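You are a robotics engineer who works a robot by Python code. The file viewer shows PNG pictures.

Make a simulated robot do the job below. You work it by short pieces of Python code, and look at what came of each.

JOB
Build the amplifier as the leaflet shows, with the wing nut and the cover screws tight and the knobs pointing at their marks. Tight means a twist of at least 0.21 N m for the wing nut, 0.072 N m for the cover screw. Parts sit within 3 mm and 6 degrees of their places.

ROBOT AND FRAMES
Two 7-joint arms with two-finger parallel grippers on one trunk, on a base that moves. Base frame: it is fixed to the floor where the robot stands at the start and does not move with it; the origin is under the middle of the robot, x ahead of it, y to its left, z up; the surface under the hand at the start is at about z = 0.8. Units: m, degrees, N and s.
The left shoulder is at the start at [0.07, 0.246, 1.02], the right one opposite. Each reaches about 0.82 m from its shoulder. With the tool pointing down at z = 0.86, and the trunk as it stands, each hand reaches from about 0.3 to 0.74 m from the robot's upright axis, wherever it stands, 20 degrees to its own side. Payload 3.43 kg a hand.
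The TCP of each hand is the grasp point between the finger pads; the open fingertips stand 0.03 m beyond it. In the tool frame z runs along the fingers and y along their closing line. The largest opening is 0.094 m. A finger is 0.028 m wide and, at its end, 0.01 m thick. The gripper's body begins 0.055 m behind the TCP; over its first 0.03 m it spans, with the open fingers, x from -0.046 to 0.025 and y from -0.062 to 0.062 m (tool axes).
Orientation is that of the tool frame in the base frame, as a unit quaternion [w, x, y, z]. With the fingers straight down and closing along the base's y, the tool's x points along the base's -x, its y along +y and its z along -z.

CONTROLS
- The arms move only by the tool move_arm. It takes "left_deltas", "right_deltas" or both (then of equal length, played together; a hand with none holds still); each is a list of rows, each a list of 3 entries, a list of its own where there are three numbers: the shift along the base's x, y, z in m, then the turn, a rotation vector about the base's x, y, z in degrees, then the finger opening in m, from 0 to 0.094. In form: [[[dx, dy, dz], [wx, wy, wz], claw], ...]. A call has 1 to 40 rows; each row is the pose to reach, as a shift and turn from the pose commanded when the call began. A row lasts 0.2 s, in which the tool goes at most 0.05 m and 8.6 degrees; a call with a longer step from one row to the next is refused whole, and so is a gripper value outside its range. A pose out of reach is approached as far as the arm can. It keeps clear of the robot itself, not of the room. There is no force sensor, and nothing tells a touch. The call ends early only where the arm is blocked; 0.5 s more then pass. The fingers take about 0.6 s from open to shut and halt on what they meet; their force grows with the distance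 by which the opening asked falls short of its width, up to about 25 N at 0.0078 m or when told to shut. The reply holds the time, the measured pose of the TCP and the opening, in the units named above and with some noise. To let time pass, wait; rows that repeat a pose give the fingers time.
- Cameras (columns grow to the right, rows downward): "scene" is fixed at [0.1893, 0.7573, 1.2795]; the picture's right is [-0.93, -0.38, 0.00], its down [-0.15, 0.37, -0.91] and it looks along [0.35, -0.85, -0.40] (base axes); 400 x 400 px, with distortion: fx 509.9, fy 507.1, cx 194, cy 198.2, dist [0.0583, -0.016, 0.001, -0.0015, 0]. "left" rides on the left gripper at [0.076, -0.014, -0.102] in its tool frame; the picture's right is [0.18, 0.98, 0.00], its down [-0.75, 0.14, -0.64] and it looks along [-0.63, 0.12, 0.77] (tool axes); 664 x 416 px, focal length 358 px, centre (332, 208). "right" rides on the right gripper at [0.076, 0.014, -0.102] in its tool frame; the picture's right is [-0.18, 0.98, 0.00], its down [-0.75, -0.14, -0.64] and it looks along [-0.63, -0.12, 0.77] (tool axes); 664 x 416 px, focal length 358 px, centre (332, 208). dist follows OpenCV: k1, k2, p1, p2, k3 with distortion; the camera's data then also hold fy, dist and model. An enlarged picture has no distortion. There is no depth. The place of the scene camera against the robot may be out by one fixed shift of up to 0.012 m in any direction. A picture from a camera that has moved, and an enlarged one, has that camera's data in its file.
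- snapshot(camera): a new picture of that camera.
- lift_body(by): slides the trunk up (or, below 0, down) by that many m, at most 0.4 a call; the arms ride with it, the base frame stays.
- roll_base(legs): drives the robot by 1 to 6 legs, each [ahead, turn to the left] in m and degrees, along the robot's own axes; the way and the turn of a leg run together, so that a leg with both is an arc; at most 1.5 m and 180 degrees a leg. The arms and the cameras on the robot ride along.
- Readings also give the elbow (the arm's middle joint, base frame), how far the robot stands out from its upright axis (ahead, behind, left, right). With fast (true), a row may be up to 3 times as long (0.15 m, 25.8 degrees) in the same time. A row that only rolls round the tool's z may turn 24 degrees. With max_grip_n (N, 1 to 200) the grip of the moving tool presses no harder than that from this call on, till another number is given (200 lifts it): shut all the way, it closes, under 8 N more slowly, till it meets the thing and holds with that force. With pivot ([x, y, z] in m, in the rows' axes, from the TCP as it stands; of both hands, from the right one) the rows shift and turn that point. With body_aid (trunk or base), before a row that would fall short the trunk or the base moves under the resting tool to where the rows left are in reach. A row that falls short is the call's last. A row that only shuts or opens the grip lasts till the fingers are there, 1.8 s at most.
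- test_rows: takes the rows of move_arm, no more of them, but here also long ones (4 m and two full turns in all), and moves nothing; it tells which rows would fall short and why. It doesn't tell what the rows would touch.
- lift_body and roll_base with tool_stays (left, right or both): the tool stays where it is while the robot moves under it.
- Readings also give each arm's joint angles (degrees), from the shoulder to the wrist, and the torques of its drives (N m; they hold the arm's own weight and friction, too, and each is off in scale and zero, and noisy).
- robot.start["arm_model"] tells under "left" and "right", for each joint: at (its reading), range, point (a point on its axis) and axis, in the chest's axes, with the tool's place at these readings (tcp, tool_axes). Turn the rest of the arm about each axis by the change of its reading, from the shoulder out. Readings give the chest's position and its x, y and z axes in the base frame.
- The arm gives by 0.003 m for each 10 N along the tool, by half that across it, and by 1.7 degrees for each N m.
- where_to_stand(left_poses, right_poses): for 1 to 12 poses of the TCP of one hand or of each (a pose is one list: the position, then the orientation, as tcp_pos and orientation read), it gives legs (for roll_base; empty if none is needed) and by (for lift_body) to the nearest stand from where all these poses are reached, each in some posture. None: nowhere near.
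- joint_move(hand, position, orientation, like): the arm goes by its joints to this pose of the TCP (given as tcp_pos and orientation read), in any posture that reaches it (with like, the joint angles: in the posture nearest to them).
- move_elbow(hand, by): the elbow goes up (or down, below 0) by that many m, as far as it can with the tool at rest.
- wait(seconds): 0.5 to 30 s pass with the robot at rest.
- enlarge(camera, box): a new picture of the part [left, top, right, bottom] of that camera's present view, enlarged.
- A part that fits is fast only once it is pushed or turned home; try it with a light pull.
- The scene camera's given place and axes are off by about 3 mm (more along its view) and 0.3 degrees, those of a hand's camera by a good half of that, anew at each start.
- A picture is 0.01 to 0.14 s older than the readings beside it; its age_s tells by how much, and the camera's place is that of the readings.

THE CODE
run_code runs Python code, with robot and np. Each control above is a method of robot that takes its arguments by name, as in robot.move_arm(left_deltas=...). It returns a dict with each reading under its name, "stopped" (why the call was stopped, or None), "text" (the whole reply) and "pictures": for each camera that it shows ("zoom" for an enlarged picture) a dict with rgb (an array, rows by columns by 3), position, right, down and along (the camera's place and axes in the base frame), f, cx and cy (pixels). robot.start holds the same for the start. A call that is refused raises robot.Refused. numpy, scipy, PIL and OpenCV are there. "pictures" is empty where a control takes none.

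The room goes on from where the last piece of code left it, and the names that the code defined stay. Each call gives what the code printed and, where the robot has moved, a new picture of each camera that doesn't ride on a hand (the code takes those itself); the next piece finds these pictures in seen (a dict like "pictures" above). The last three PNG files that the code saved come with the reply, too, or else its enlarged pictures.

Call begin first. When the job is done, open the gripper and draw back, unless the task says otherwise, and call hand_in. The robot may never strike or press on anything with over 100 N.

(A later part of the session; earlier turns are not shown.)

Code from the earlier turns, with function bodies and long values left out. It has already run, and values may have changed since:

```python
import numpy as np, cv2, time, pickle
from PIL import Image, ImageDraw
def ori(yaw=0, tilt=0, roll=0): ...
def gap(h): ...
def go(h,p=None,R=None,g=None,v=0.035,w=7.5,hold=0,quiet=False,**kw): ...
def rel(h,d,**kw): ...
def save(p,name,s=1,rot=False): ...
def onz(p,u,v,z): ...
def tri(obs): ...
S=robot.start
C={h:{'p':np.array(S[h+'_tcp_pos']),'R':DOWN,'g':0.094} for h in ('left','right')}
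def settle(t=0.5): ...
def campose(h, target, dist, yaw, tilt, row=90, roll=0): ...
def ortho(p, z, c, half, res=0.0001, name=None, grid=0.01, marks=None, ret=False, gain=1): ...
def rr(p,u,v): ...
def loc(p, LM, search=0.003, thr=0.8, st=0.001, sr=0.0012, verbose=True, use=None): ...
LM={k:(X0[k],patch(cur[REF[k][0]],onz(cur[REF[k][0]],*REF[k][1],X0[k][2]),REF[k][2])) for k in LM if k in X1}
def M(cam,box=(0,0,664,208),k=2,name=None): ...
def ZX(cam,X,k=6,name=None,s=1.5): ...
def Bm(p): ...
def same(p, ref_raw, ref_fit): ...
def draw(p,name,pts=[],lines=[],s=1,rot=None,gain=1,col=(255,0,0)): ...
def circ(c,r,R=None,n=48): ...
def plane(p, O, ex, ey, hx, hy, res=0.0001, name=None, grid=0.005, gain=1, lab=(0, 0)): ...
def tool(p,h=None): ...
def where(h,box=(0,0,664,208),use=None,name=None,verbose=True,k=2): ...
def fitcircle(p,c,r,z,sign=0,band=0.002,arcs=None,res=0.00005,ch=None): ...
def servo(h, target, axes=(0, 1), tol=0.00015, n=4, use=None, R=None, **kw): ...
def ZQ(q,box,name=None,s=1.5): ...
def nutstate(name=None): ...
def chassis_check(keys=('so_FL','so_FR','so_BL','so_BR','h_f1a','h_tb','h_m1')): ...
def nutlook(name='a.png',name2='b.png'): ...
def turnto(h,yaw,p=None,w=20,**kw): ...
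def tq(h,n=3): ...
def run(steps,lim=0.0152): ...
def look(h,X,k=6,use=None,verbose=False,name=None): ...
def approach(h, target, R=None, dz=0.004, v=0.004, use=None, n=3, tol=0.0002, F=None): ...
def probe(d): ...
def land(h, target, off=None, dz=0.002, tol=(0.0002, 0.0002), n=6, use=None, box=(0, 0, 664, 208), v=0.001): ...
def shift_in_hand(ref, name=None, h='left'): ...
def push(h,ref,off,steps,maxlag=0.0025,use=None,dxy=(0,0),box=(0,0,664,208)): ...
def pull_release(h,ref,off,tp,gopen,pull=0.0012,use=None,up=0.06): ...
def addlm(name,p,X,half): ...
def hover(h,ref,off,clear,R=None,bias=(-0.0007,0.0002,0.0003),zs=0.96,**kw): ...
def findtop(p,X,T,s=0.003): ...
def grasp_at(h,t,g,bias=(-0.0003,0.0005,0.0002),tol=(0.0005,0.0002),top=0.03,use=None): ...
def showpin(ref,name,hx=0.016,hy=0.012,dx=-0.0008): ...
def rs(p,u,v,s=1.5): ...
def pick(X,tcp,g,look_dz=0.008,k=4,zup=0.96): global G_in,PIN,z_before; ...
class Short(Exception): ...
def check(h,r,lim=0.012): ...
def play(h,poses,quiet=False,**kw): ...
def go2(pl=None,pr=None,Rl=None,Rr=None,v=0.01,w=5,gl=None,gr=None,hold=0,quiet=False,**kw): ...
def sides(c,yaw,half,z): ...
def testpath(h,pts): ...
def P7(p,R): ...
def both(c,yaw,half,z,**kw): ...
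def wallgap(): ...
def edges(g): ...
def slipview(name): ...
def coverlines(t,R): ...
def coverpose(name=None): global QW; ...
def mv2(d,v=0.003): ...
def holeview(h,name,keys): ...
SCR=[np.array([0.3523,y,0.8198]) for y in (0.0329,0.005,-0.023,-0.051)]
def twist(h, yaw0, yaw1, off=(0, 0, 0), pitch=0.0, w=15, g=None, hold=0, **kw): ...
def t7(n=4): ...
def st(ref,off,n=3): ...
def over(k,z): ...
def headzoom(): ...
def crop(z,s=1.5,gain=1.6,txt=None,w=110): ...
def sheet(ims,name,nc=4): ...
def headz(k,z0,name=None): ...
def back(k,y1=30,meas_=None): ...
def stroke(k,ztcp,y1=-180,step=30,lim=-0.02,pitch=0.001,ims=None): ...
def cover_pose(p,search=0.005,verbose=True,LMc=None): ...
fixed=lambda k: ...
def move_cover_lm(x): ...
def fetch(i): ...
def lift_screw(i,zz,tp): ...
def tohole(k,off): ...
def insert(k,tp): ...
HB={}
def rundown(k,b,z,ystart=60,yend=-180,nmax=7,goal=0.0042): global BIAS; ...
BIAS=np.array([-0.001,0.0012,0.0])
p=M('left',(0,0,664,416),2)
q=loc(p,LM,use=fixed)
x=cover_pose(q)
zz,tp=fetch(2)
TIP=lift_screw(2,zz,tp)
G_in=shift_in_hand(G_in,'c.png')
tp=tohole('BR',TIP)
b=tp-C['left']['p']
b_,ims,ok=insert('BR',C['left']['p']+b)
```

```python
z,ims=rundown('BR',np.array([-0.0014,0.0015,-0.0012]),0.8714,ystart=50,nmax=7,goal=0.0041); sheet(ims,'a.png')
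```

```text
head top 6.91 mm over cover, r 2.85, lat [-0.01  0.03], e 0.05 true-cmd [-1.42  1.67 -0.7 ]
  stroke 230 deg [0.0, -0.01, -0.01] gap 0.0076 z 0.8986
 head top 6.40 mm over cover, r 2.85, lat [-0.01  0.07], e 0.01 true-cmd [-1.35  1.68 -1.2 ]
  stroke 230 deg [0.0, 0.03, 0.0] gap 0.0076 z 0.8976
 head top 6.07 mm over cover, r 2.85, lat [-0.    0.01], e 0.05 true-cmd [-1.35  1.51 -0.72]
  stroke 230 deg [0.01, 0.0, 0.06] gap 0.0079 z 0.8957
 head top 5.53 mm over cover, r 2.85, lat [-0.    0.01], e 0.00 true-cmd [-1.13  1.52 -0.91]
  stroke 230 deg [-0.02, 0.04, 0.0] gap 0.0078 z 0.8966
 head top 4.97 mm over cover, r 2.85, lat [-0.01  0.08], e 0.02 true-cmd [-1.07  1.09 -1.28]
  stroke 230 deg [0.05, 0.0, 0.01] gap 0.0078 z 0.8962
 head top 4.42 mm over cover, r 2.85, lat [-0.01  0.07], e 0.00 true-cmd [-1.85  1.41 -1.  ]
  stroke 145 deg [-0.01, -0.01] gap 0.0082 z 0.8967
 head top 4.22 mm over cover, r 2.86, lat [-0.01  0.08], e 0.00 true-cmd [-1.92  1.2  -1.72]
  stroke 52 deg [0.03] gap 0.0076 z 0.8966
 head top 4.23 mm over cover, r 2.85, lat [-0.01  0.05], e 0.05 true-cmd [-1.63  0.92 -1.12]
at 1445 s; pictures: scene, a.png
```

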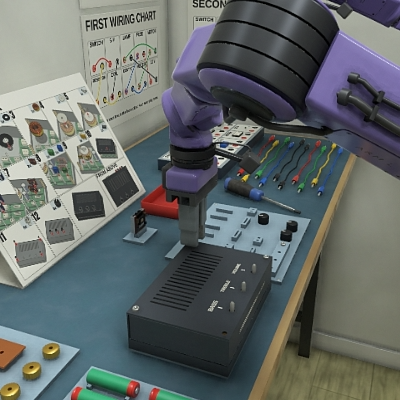

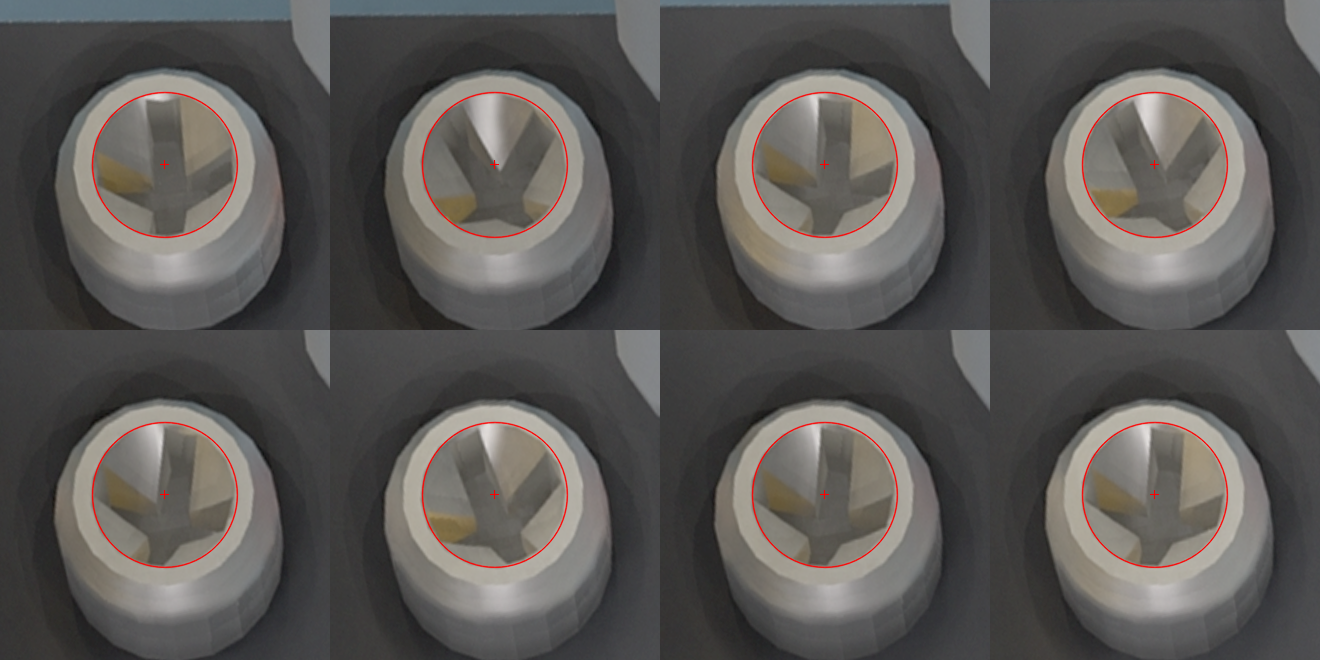

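```python
go('left',over('BR',0.96),v=0.02,quiet=True)
BIAS=np.array([-0.001,0.0012,0.0])
go('left',(0.385,0.10,0.97),quiet=True); settle()
p=M('left',(0,0,664,416),2); q=loc(p,LM,use=fixed); x=cover_pose(q); move_cover_lm(x)
zz,tp=fetch(3)
assert np.abs(tp[:2]-SCR[3][:2]).max()<0.0009 and abs(tp[2]-0.8466)<0.0007
TIP=lift_screw(3,zz,tp)
G_in=shift_in_hand(G_in,'c.png')
assert gap('left')>0.007
tp=tohole('FL',TIP)
```

```text
loc n=10/10 med 0.25 px dpos mm [-1.29  0.97 -0.16] deg [-0.11 -0.03 -0.1 ]
cover n=18 shift mm [0.09 0.11] rot deg 0.15 res 0.04
  at holes {'BL': [-0.16, 0.27], 'BR': [0.34, 0.27], 'FL': [-0.16, -0.05], 'FR': [0.34, -0.05]}
  land n=3 off mm [0.23 0.13 1.15] ytr [0.06 0.02 0.28]
tcp-target [-0.04 -0.3   0.03]
head at [-0.01 -0.1   0.2 ] 0.0028610813444439873 0.005171536727291513
gap 0.0079 off [-0.      0.      0.0395]
  land n=10 off mm [0.76 0.41 1.21] ytr [0.09 0.01 0.22]
  land n=10 off mm [-0.18  0.05 -1.  ] ytr [0.1  0.01 0.25]
[0.3482 0.2793 0.8678] [-0.0016  0.0006 -0.0002]
at 1464 s; pictures: scene, c.png, a.png, b.png
```

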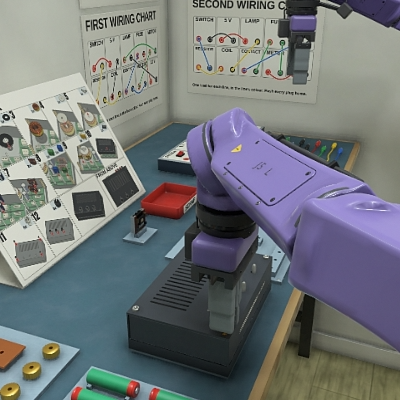

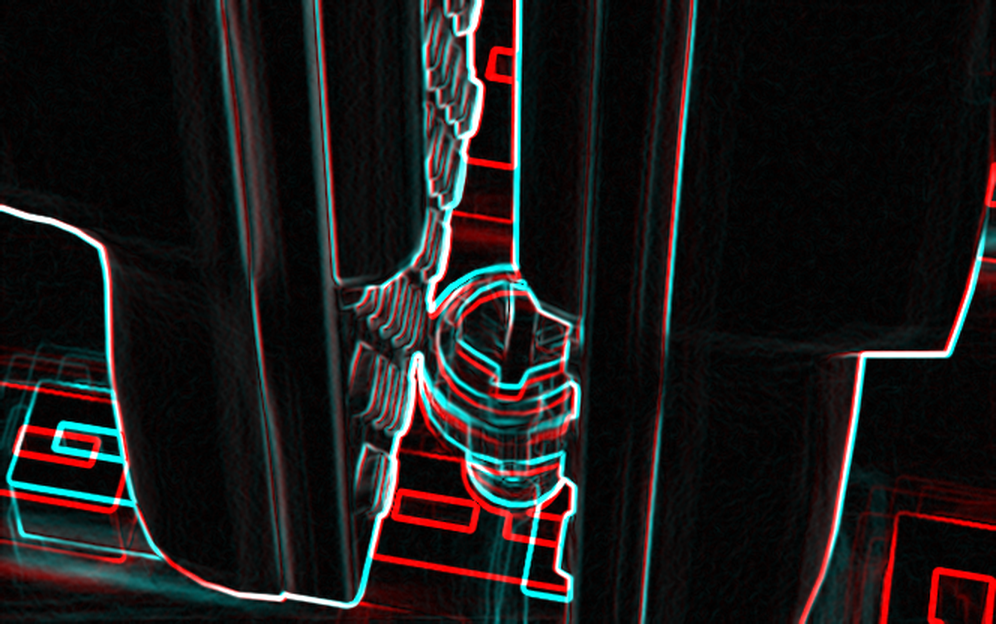

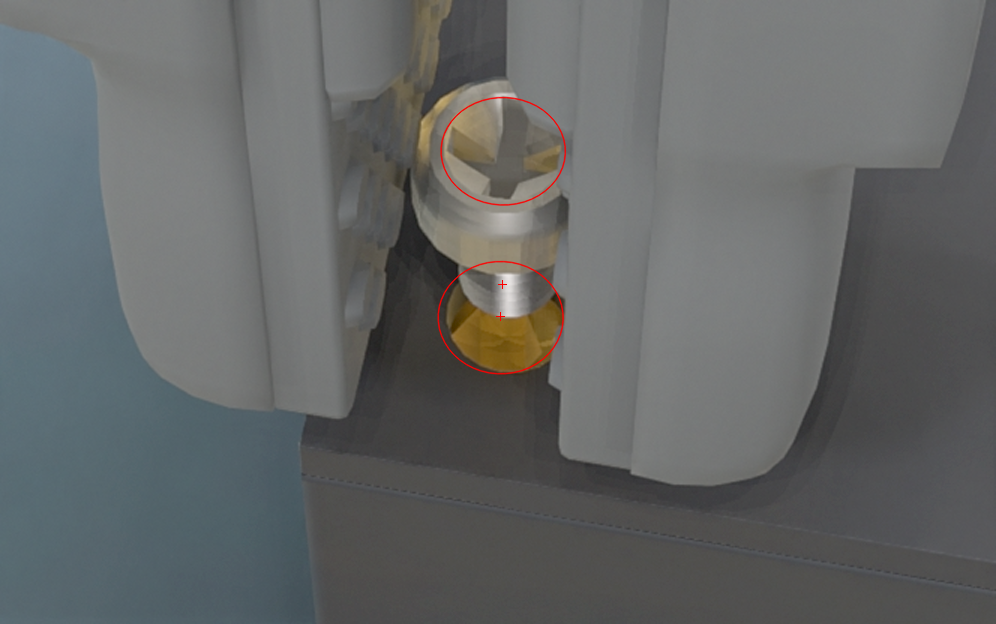

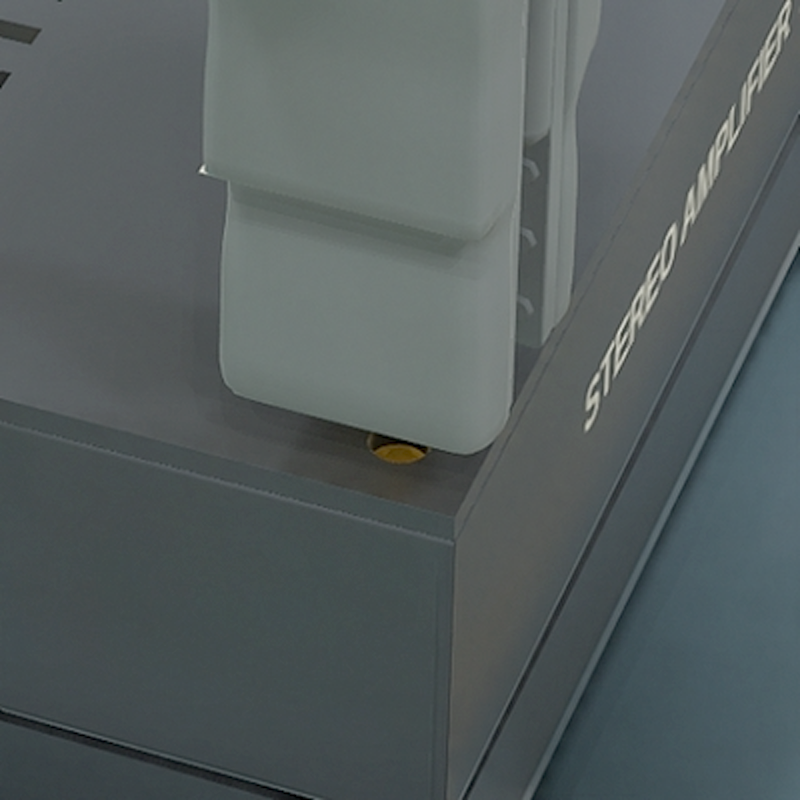

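```python
p0=C['left']['p']-[0,0,0.008]
print(testpath('left',[(p0,ori(0)),(p0,ori(-80)),(p0,ori(-160))]), S['left_joint angles'])
b=tp-C['left']['p']
rel('left',[0,0,-0.0012],quiet=True)
b_,ims,ok=insert('FL',C['left']['p']+b-[0,0,0.0002]); sheet(ims,'a.png')
```

```text
(21, 'every row is in reach') [146.7, 79.2, 37.6, 136.6, -48.3, -104.2, 85.1]
  push n=9 pin-ref mm [ 0.52 -0.03  0.23] true-cmd [-1.25  0.59 -1.28] ytr [0.07 0.01 0.24] gap 0.0079 tq [7.8, -4.79, 6.97, 0.21] 
  push n=9 pin-ref mm [ 0.45  0.06 -0.91] true-cmd [-1.32  0.68 -0.42] ytr [0.1  0.02 0.25] gap 0.0079 tq [7.77, -5.33, 6.88, 0.08] 
  push n=8 pin-ref mm [ 0.39  0.35 -2.85] true-cmd [-1.48  0.96 -0.85] ytr [0.03 0.15 0.27] gap 0.0079 tq [7.43, -4.72, 6.69, 0.99] 
  push n=8 pin-ref mm [ 0.39  0.35 -2.86] true-cmd [-1.46  0.98  0.33] ytr [0.   0.14 0.25] gap 0.0079 tq [6.66, -5.06, 5.8, 0.47] 
  push n=8 pin-ref mm [ 0.28  0.37 -2.72] true-cmd [-1.62  0.92  1.67] ytr [0.07 0.2  0.35] gap 0.0079 tq [6.03, -4.57, 4.89, 1.67] 
loc: too few landmarks ['w_c1']
yaw cmd -60 n=None pt-ref [-0.69  0.11 -3.04] true-cmd [-2.6   0.85  1.49] ytr [-60.03   0.04   0.23] gap 0.0079 t7 0.050 j7 25.0
yaw cmd -120 n=5 pt-ref [-0.04 -0.26 -3.27] true-cmd [-1.73  0.74  1.39] ytr [-119.71    0.32    0.06] gap 0.0079 t7 0.030 j7 -34.5
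yaw cmd -180 n=7 pt-ref [-0.23  0.22 -3.25] true-cmd [-2.09  0.83  1.55] ytr [-179.85   -0.14   -0.26] gap 0.008 t7 0.055 j7 -93.8
[136.9, 81.3, 45.9, 137.1, -50.7, -105.5, -93.8] [0.121, 0.5277, 1.1017]
at 1477 s; pictures: scene, a.png
```

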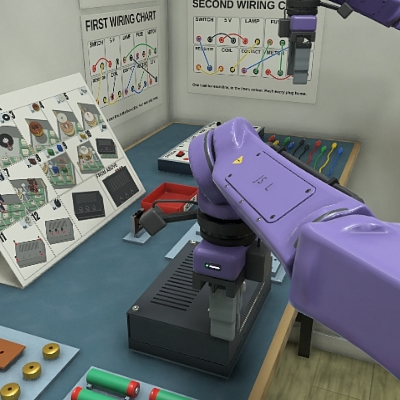

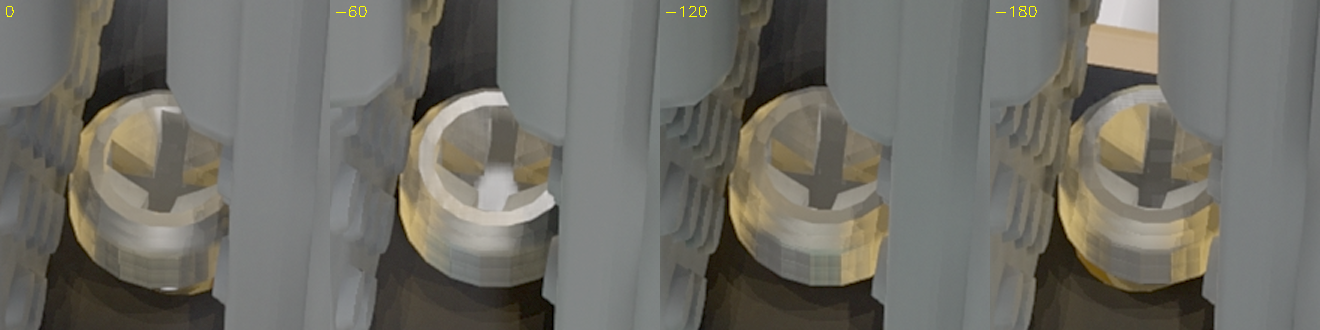

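```python
rel('left',[0,0,0.0012],quiet=True)
z,ims=rundown('FL',np.array([-0.0016,0.0007,-0.0009]),0.8712,ystart=50,nmax=6,goal=0.0041); sheet(ims,'a.png')
```

```text
head top 6.84 mm over cover, r 2.83, lat [-0.03  0.16], e 0.05 true-cmd [-1.45  0.87 -0.18]
  stroke 230 deg [0.01, 0.0, 0.0] gap 0.0079 z 0.897
 head top 6.37 mm over cover, r 2.84, lat [-0.03  0.18], e 0.00 true-cmd [-1.7   0.57 -1.19]
  stroke 230 deg [0.0, 0.0, 0.02] gap 0.0075 z 0.8974
 head top 5.75 mm over cover, r 2.84, lat [-0.03  0.17], e 0.04 true-cmd [-2.05  0.97 -1.64]
  stroke 230 deg [0.0, 0.0, 0.01] gap 0.0081 z 0.8965
 head top 5.26 mm over cover, r 2.84, lat [-0.04  0.21], e 0.04 true-cmd [-1.69  0.68 -1.11]
  stroke 230 deg [0.01, -0.02, 0.0] gap 0.0077 z 0.8959
 head top 4.76 mm over cover, r 2.84, lat [-0.03  0.18], e 0.05 true-cmd [-1.89  0.77 -1.24]
  stroke 230 deg [0.01, 0.0, 0.0] gap 0.0077 z 0.8965
 head top 4.21 mm over cover, r 2.84, lat [-0.02  0.14], e 0.01 true-cmd [-1.37  1.03 -0.8 ]
  stroke 48 deg [0.01] gap 0.0077 z 0.8971
 head top 4.12 mm over cover, r 2.85, lat [-0.03  0.21], e 0.05 true-cmd [-1.67  1.4  -0.59]
at 1562 s; pictures: scene, a.png
```

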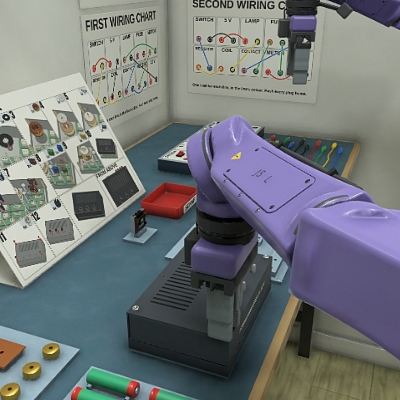

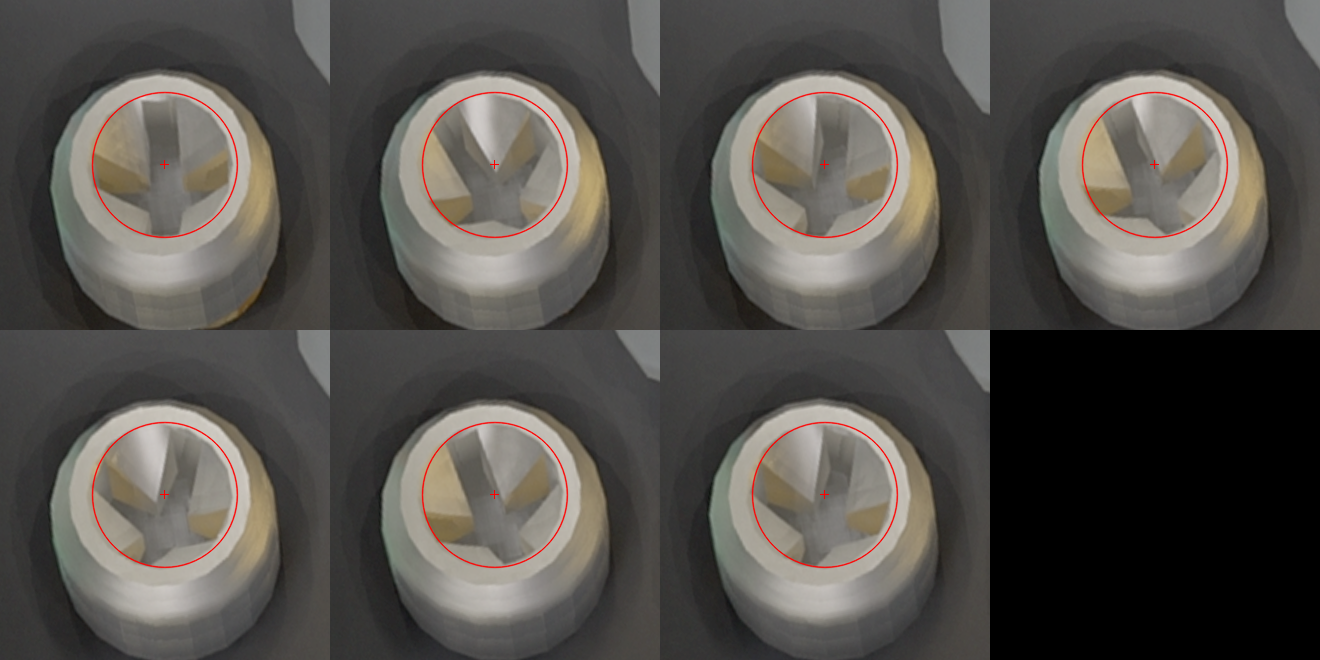

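```python
go('left',over('FL',0.96),v=0.02,quiet=True)
go('left',(0.44,0.22,1.0),quiet=True)
go('right',(0.47,-0.26,1.0),ori(0,0)); settle()
R1=M('right',(0,0,664,416),2); R1=loc(R1,LM,use=fixed); save(R1,'a.png',1,True)
go('right',(0.45,-0.25,0.98),ori(80,0)); settle()
R2=M('right',(0,0,664,416),2); R2=loc(R2,LM,use=fixed); save(R2,'b.png',1,True)
print(S['right_joint angles'])
```

```text
right t=1566.3 p [ 0.4693 -0.2605  1.0007] ytr [ 0.23  0.11 -0.11] gap 0.0938 err mm [-0.7 -0.5  0.7] deg [-0.11 -0.11  0.23] stopped: None
loc: too few landmarks []
right t=1569.6 p [ 0.4495 -0.2505  0.9787] ytr [80.02  0.09 -0.07] gap 0.0938 err mm [-0.5 -0.5 -1.3] deg [ 0.07 -0.09  0.02] stopped: None
loc n=3/3 med 0.11 px dpos mm [ 0.15 -0.39  0.53] deg [-0.01  0.    0.  ]
[114.0, 61.8, 79.7, 112.6, -35.8, -117.8, 10.3]
at 1570 s; pictures: scene, a.png, b.png
```

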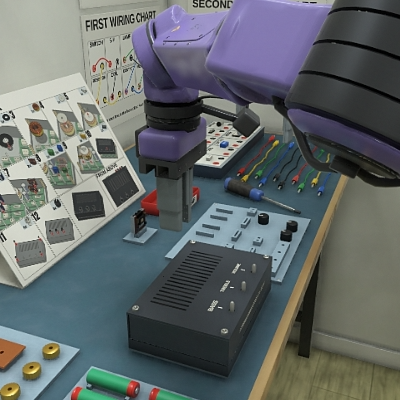

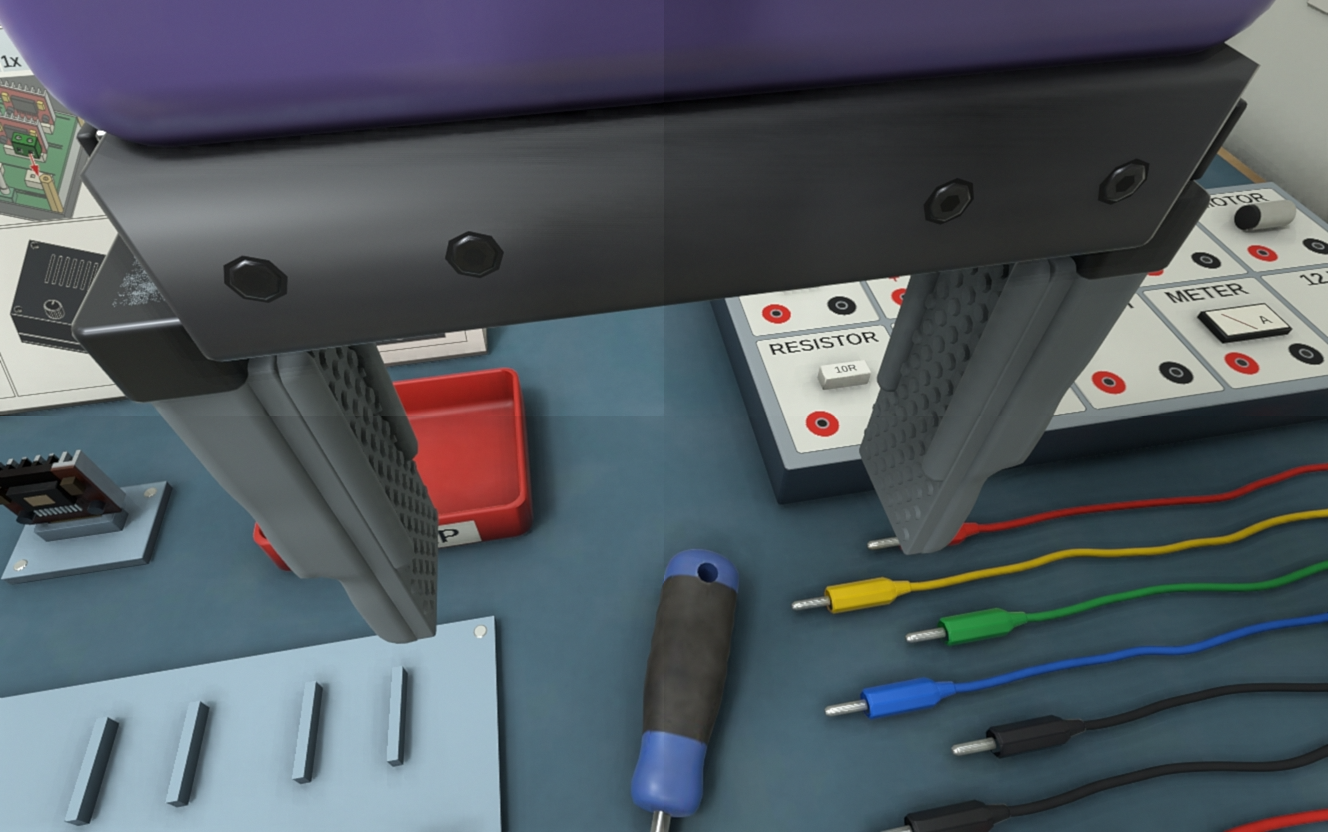

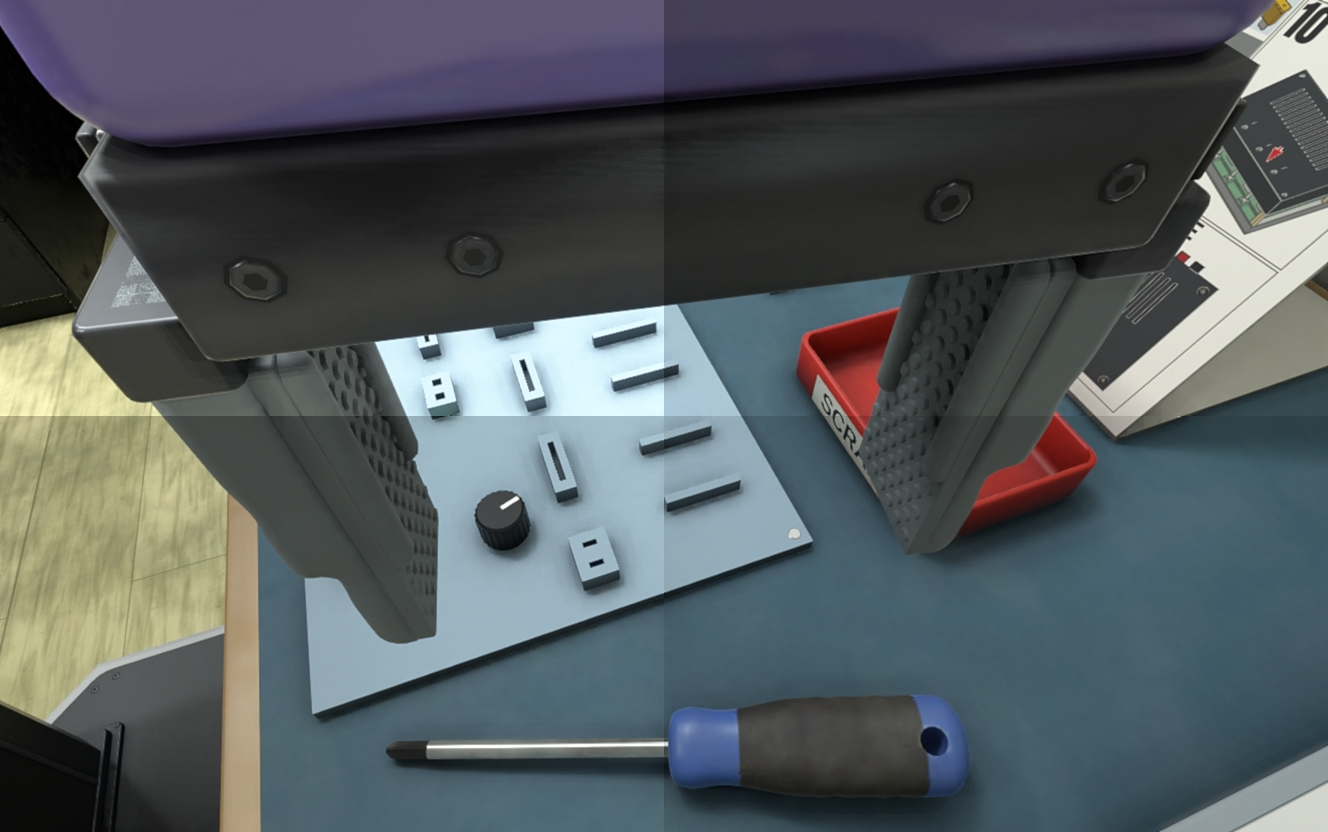

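```python
ortho(R2,0.813,(0.45,-0.25),(0.13,0.05),0.00025,'a.png',gain=1.3)
ortho(R1,0.813,(0.45,-0.25),(0.13,0.05),0.00025,'b.png',gain=1.3)
a=np.hstack([np.array(Image.open('a.png')),np.array(Image.open('b.png'))]); Image.fromarray(a).save('a.png')
Xh,e=tri([rr(R1,708,572),rr(R2,934,742)]); print('hole',Xh,e)
zt=ZX('right',onz(*rr(R2,405,750),0.812),6,'b.png')
zs=ZX('scene',(0.44,-0.25,0.812),4,'c.png',2)
```

```text
hole [ 0.5303 -0.2883  0.832 ] [0.4948 0.4948]
at 1570 s; pictures: a.png, b.png, c.png
```

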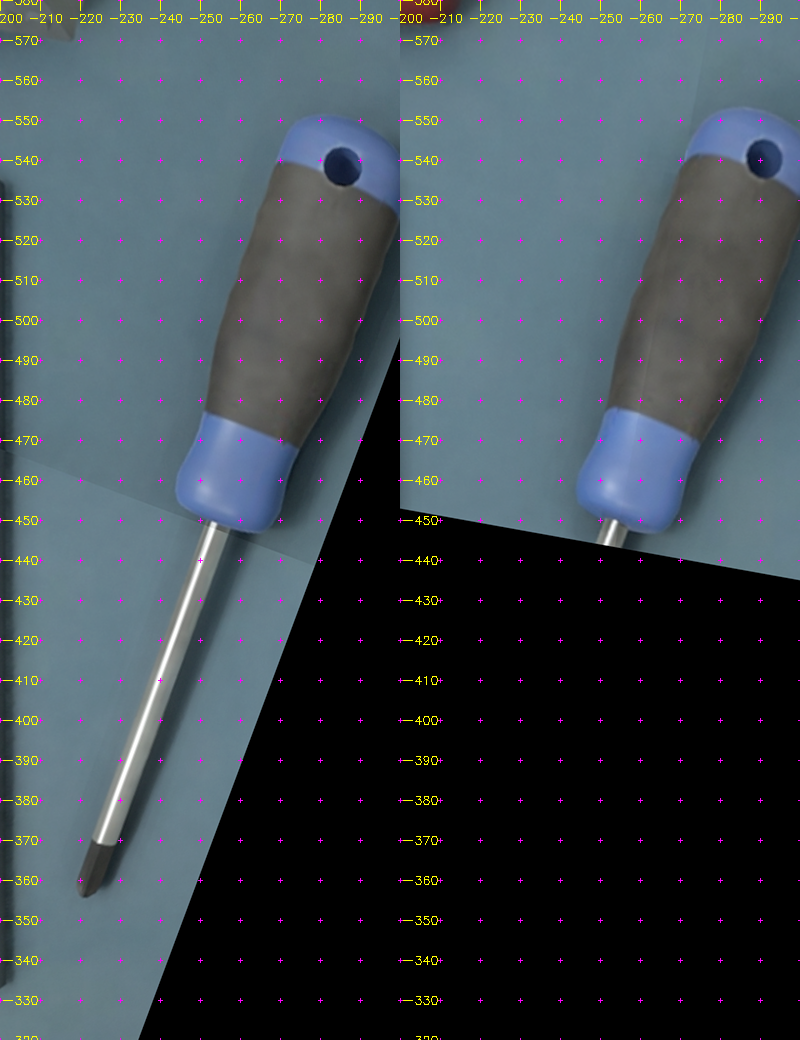

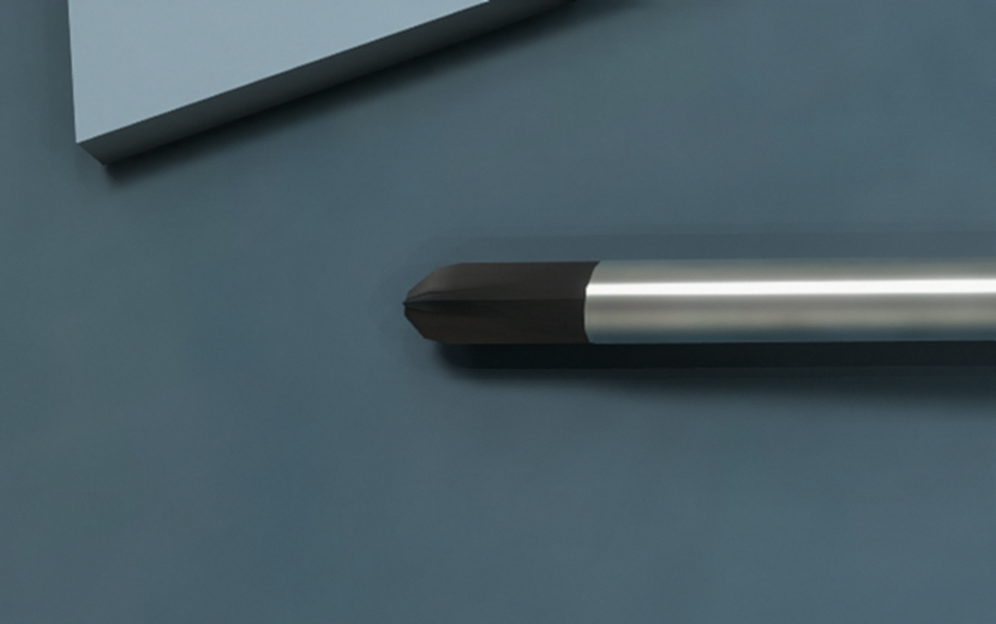

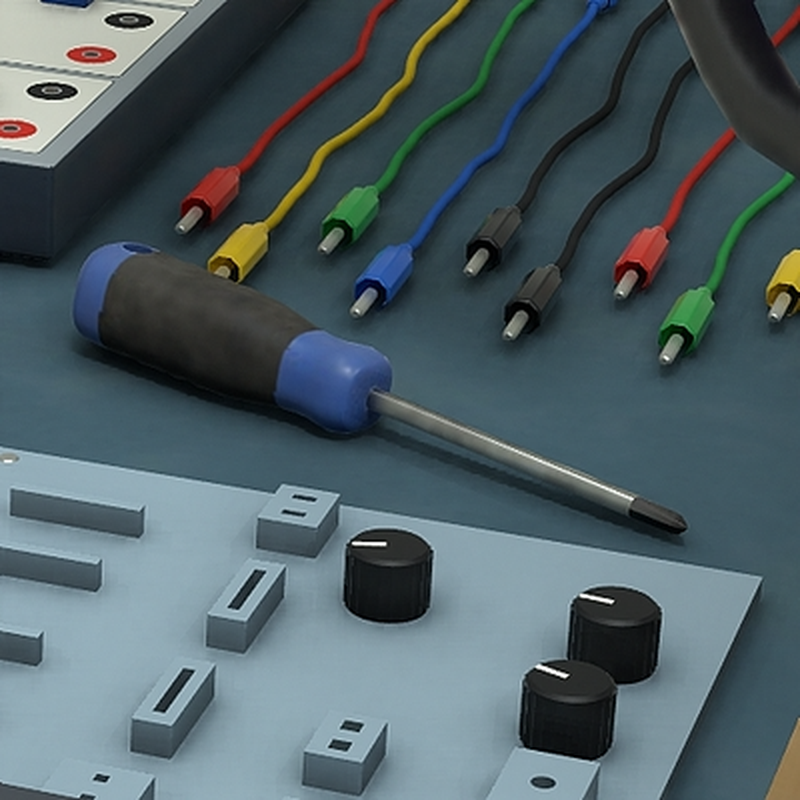

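```python
R2t=same(zt,M('right',(0,0,664,416),2),R2) if False else zt
p,R=campose('right',(0.45,-0.255,0.812),0.24,70,35,row=110); print(p)
go('right',p,R); settle()
R3=M('right',(0,0,664,416),2); R3=loc(R3,LM,use=fixed); save(R3,'a.png',1,True)
go('right',(0.42,-0.24,0.98),ori(-19,0)); settle()
R4=M('right',(0,0,664,416),2); R4=loc(R4,LM,use=fixed); save(R4,'b.png',1,True)
print(S['right_joint angles'])
```

```text
[ 0.417  -0.3332  0.8946]
right t=1571.7 p [ 0.4154 -0.3325  0.8959] ytr [70.02 34.79 -0.23] gap 0.0938 err mm [-1.6  0.7  1.3] deg [-0.26 -0.1  -0.11] stopped: None
loc n=4/4 med 0.10 px dpos mm [-1.03 -0.33 -0.82] deg [-0.01  0.02  0.01]
right t=1575.4 p [ 0.4196 -0.2415  0.9809] ytr [-19.11   0.23   0.04] gap 0.0938 err mm [-0.4 -1.5  0.9] deg [-0.04 -0.23 -0.11] stopped: None
loc: too few landmarks []
[113.6, 64.4, 81.7, 119.2, -34.6, -118.8, 114.5]
at 1576 s; pictures: scene, a.png, b.png
```

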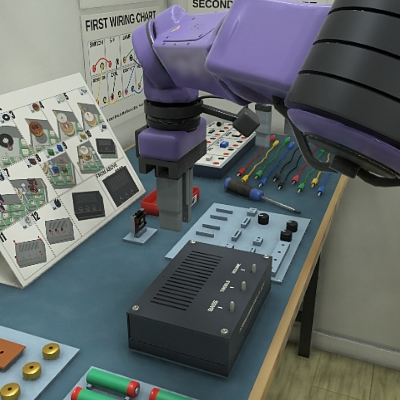

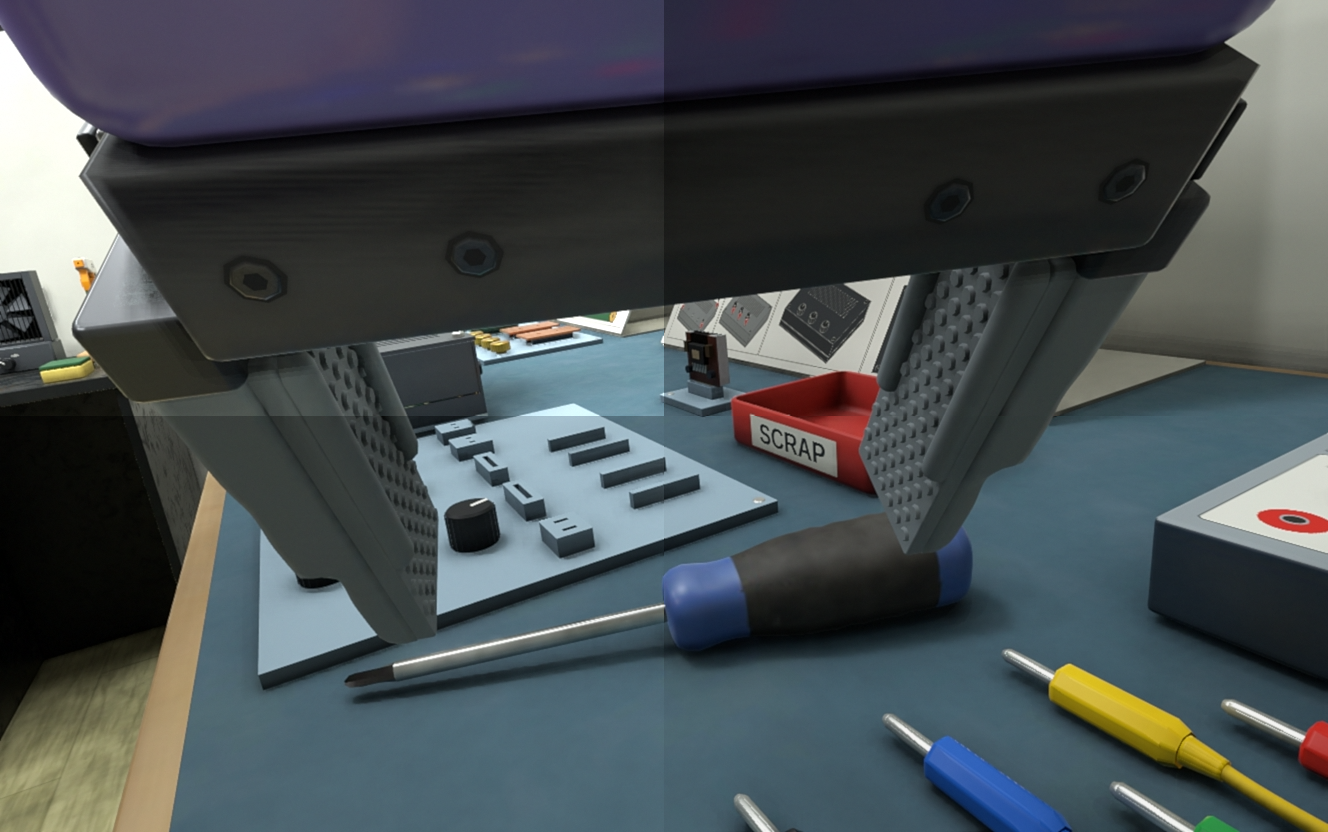

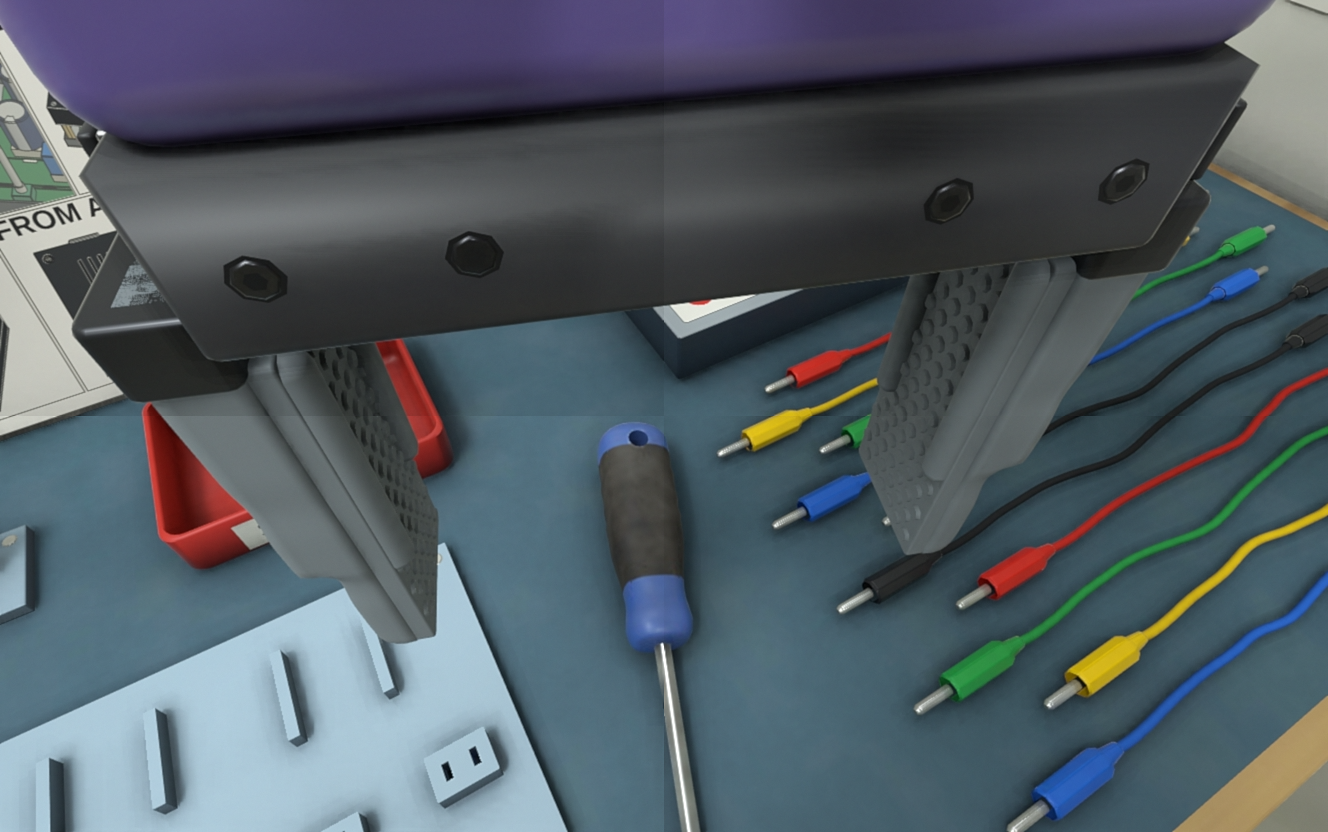

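```python
Xt,e=tri([rr(R2,386.5,750),rr(R3,345,684)]); print('tip',Xt,e)
Xr,e=tri([rr(R2,668,748),rr(R3,665,613),rr(R4,663,643)]); print('root',Xr,e)
ax=(Xr-Xt)/np.linalg.norm(Xr-Xt); print(ax,np.degrees(np.arctan2(ax[1],ax[0])),np.degrees(np.arcsin(ax[2])),np.linalg.norm(Xr-Xt))
ims=[]
for P in (R2,R3):
    Om=Xt+ax*0.105; v=Om-P['position']; ey=np.cross(ax,v); ey/=np.linalg.norm(ey)
    if ey[2]+ey[1]<0: ey=-ey
    ims.append(plane(P,Om,ax,ey,0.115,0.03,0.0002,grid=0.01,lab=(105,0),gain=1.3))
Image.fromarray(np.vstack(ims)).save('a.png')
ortho(R4,0.803,(0.48,-0.28),(0.07,0.09),0.0002,'b.png',gain=1.2)
```

```text
tip [ 0.354  -0.2179  0.8052] [0.1751 0.1751]
root [ 0.4492 -0.2545  0.8118] [0.1664 0.1382 0.2958]
[ 0.9317 -0.3575  0.0647] -20.990860032325767 3.71095158151139 0.1021849114851919
at 1576 s; pictures: a.png, b.png
```

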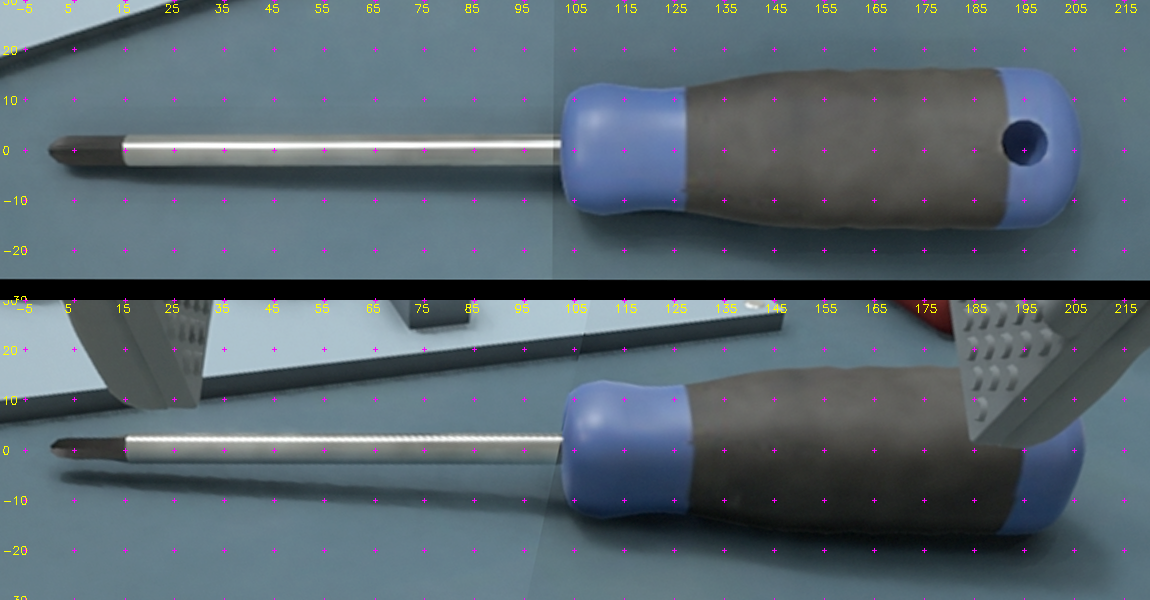

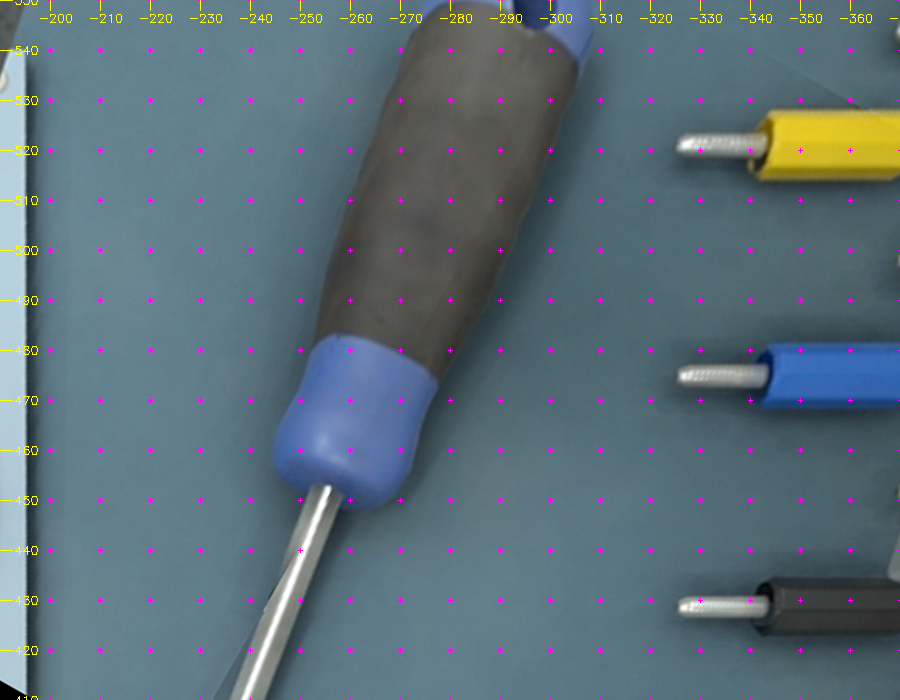

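```python
SD_T=Xt.copy(); SD_AX=ax.copy()
Rg=ori(-21,3.7); Pg=SD_T+SD_AX*0.120-Rg.apply([0,0,0.020]); print(Pg,Rg.apply([1,0,0]))
go('right',Pg+[0,0,0.07],Rg,g=0.052); settle()
Rr=M('right',(0,0,664,208),2)
draw(Rr,'a.png',[Pg+Rg.apply([0,0,0.02])],[[SD_T,SD_T+SD_AX*0.2065]])
go('right',Pg+[0,0,0.02],v=0.015); settle()
Rr=M('right',(0,0,664,208),2)
draw(Rr,'b.png',[Pg+Rg.apply([0,0,0.02])],[[SD_T,SD_T+SD_AX*0.2065]])
```

```text
[ 0.4645 -0.2604  0.8329] [-0.9316  0.3576 -0.0645]
right t=1577.1 p [ 0.4644 -0.2595  0.904 ] ytr [-21.08   3.32  -0.31] gap 0.052 err mm [-0.1  0.9  1.1] deg [-0.16  0.47 -0.1 ] stopped: None
right t=1578.9 p [ 0.4646 -0.2595  0.8525] ytr [-21.09   3.41  -0.18] gap 0.052 err mm [ 0.1  0.9 -0.4] deg [-0.07  0.33 -0.1 ] stopped: None
at 1579 s; pictures: scene, a.png, b.png
```

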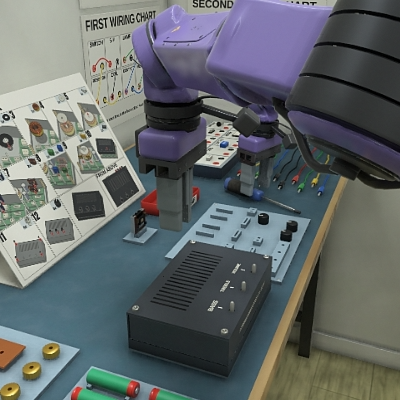

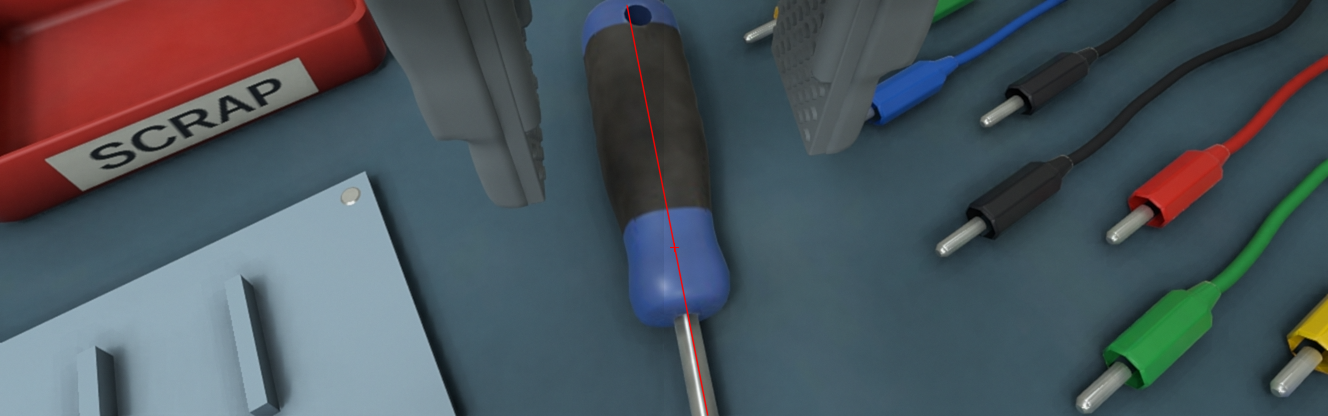

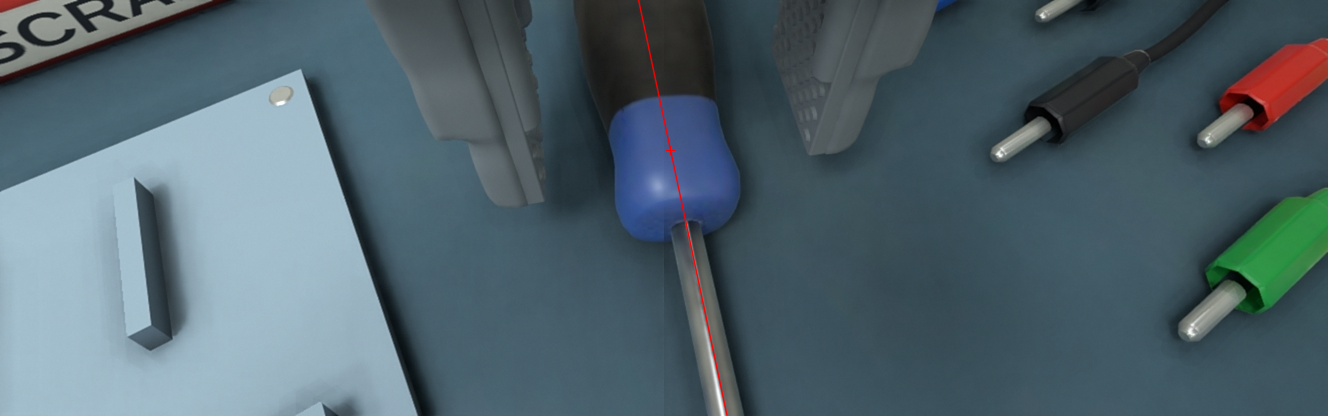

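```python
go('right',Pg+[0,-0.0004,0.0007],v=0.006); settle()
go('right',g=0,max_grip_n=15)
go('right',g=0,max_grip_n=200)
SD_grasp=(C['right']['p'].copy(),C['right']['R'])
Ra=M('right',(0,0,664,208),2)
rel('right',[0,0,0.02],v=0.006); rel('right',[0,0,0.09],v=0.02); settle()
Rb=M('right',(0,0,664,208),2)
def axline(p,h,T,A,s0=0,s1=0.2065):
    tp,tR=tool(p,h); return [tp+tR.apply(np.array(T)+np.array(A)*s) for s in (s0,s1)]
im=[draw(P,None,[],[axline(P,'right',(0.120,0,0.020),(-1,0,0))]) for P in (Ra,Rb)]
Image.fromarray(np.vstack(im)).save('a.png')
for pts in ([((0.50,-0.18,0.98),ori(10,45)),((0.52,-0.06,1.0),ori(45,90))],):
    print(testpath('right',[(np.array(p),R) for p,R in pts]))
print(S['right_joint angles'])
```

```text
right t=1580.7 p [ 0.4644 -0.2618  0.8339] ytr [-21.33   3.55  -0.26] gap 0.052 err mm [-0.1 -1.   0.3] deg [-0.19  0.24 -0.35] stopped: None
right t=1582.3 p [ 0.4646 -0.2617  0.8337] ytr [-21.33   3.55  -0.26] gap 0.028 err mm [ 0.1 -0.9  0.1] deg [-0.19  0.24 -0.35] stopped: None
right t=1582.6 p [ 0.4646 -0.2617  0.8337] ytr [-21.33   3.55  -0.26] gap 0.028 err mm [ 0.1 -0.9  0.1] deg [-0.19  0.24 -0.35] stopped: None
right t=1583.8 p [ 0.4636 -0.2627  0.853 ] ytr [-21.33   3.55  -0.26] gap 0.028 err mm [-0.9 -1.9 -0.6] deg [-0.19  0.24 -0.35] stopped: None
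right t=1585.4 p [ 0.4641 -0.2618  0.9427] ytr [-21.33   3.55  -0.26] gap 0.028 err mm [-0.4 -1.  -0.9] deg [-0.19  0.24 -0.35] stopped: None
(14, 'every row is in reach')
[109.3, 63.2, 79.7, 113.3, -45.9, -112.4, 107.6]
at 1586 s; pictures: scene, a.png
```

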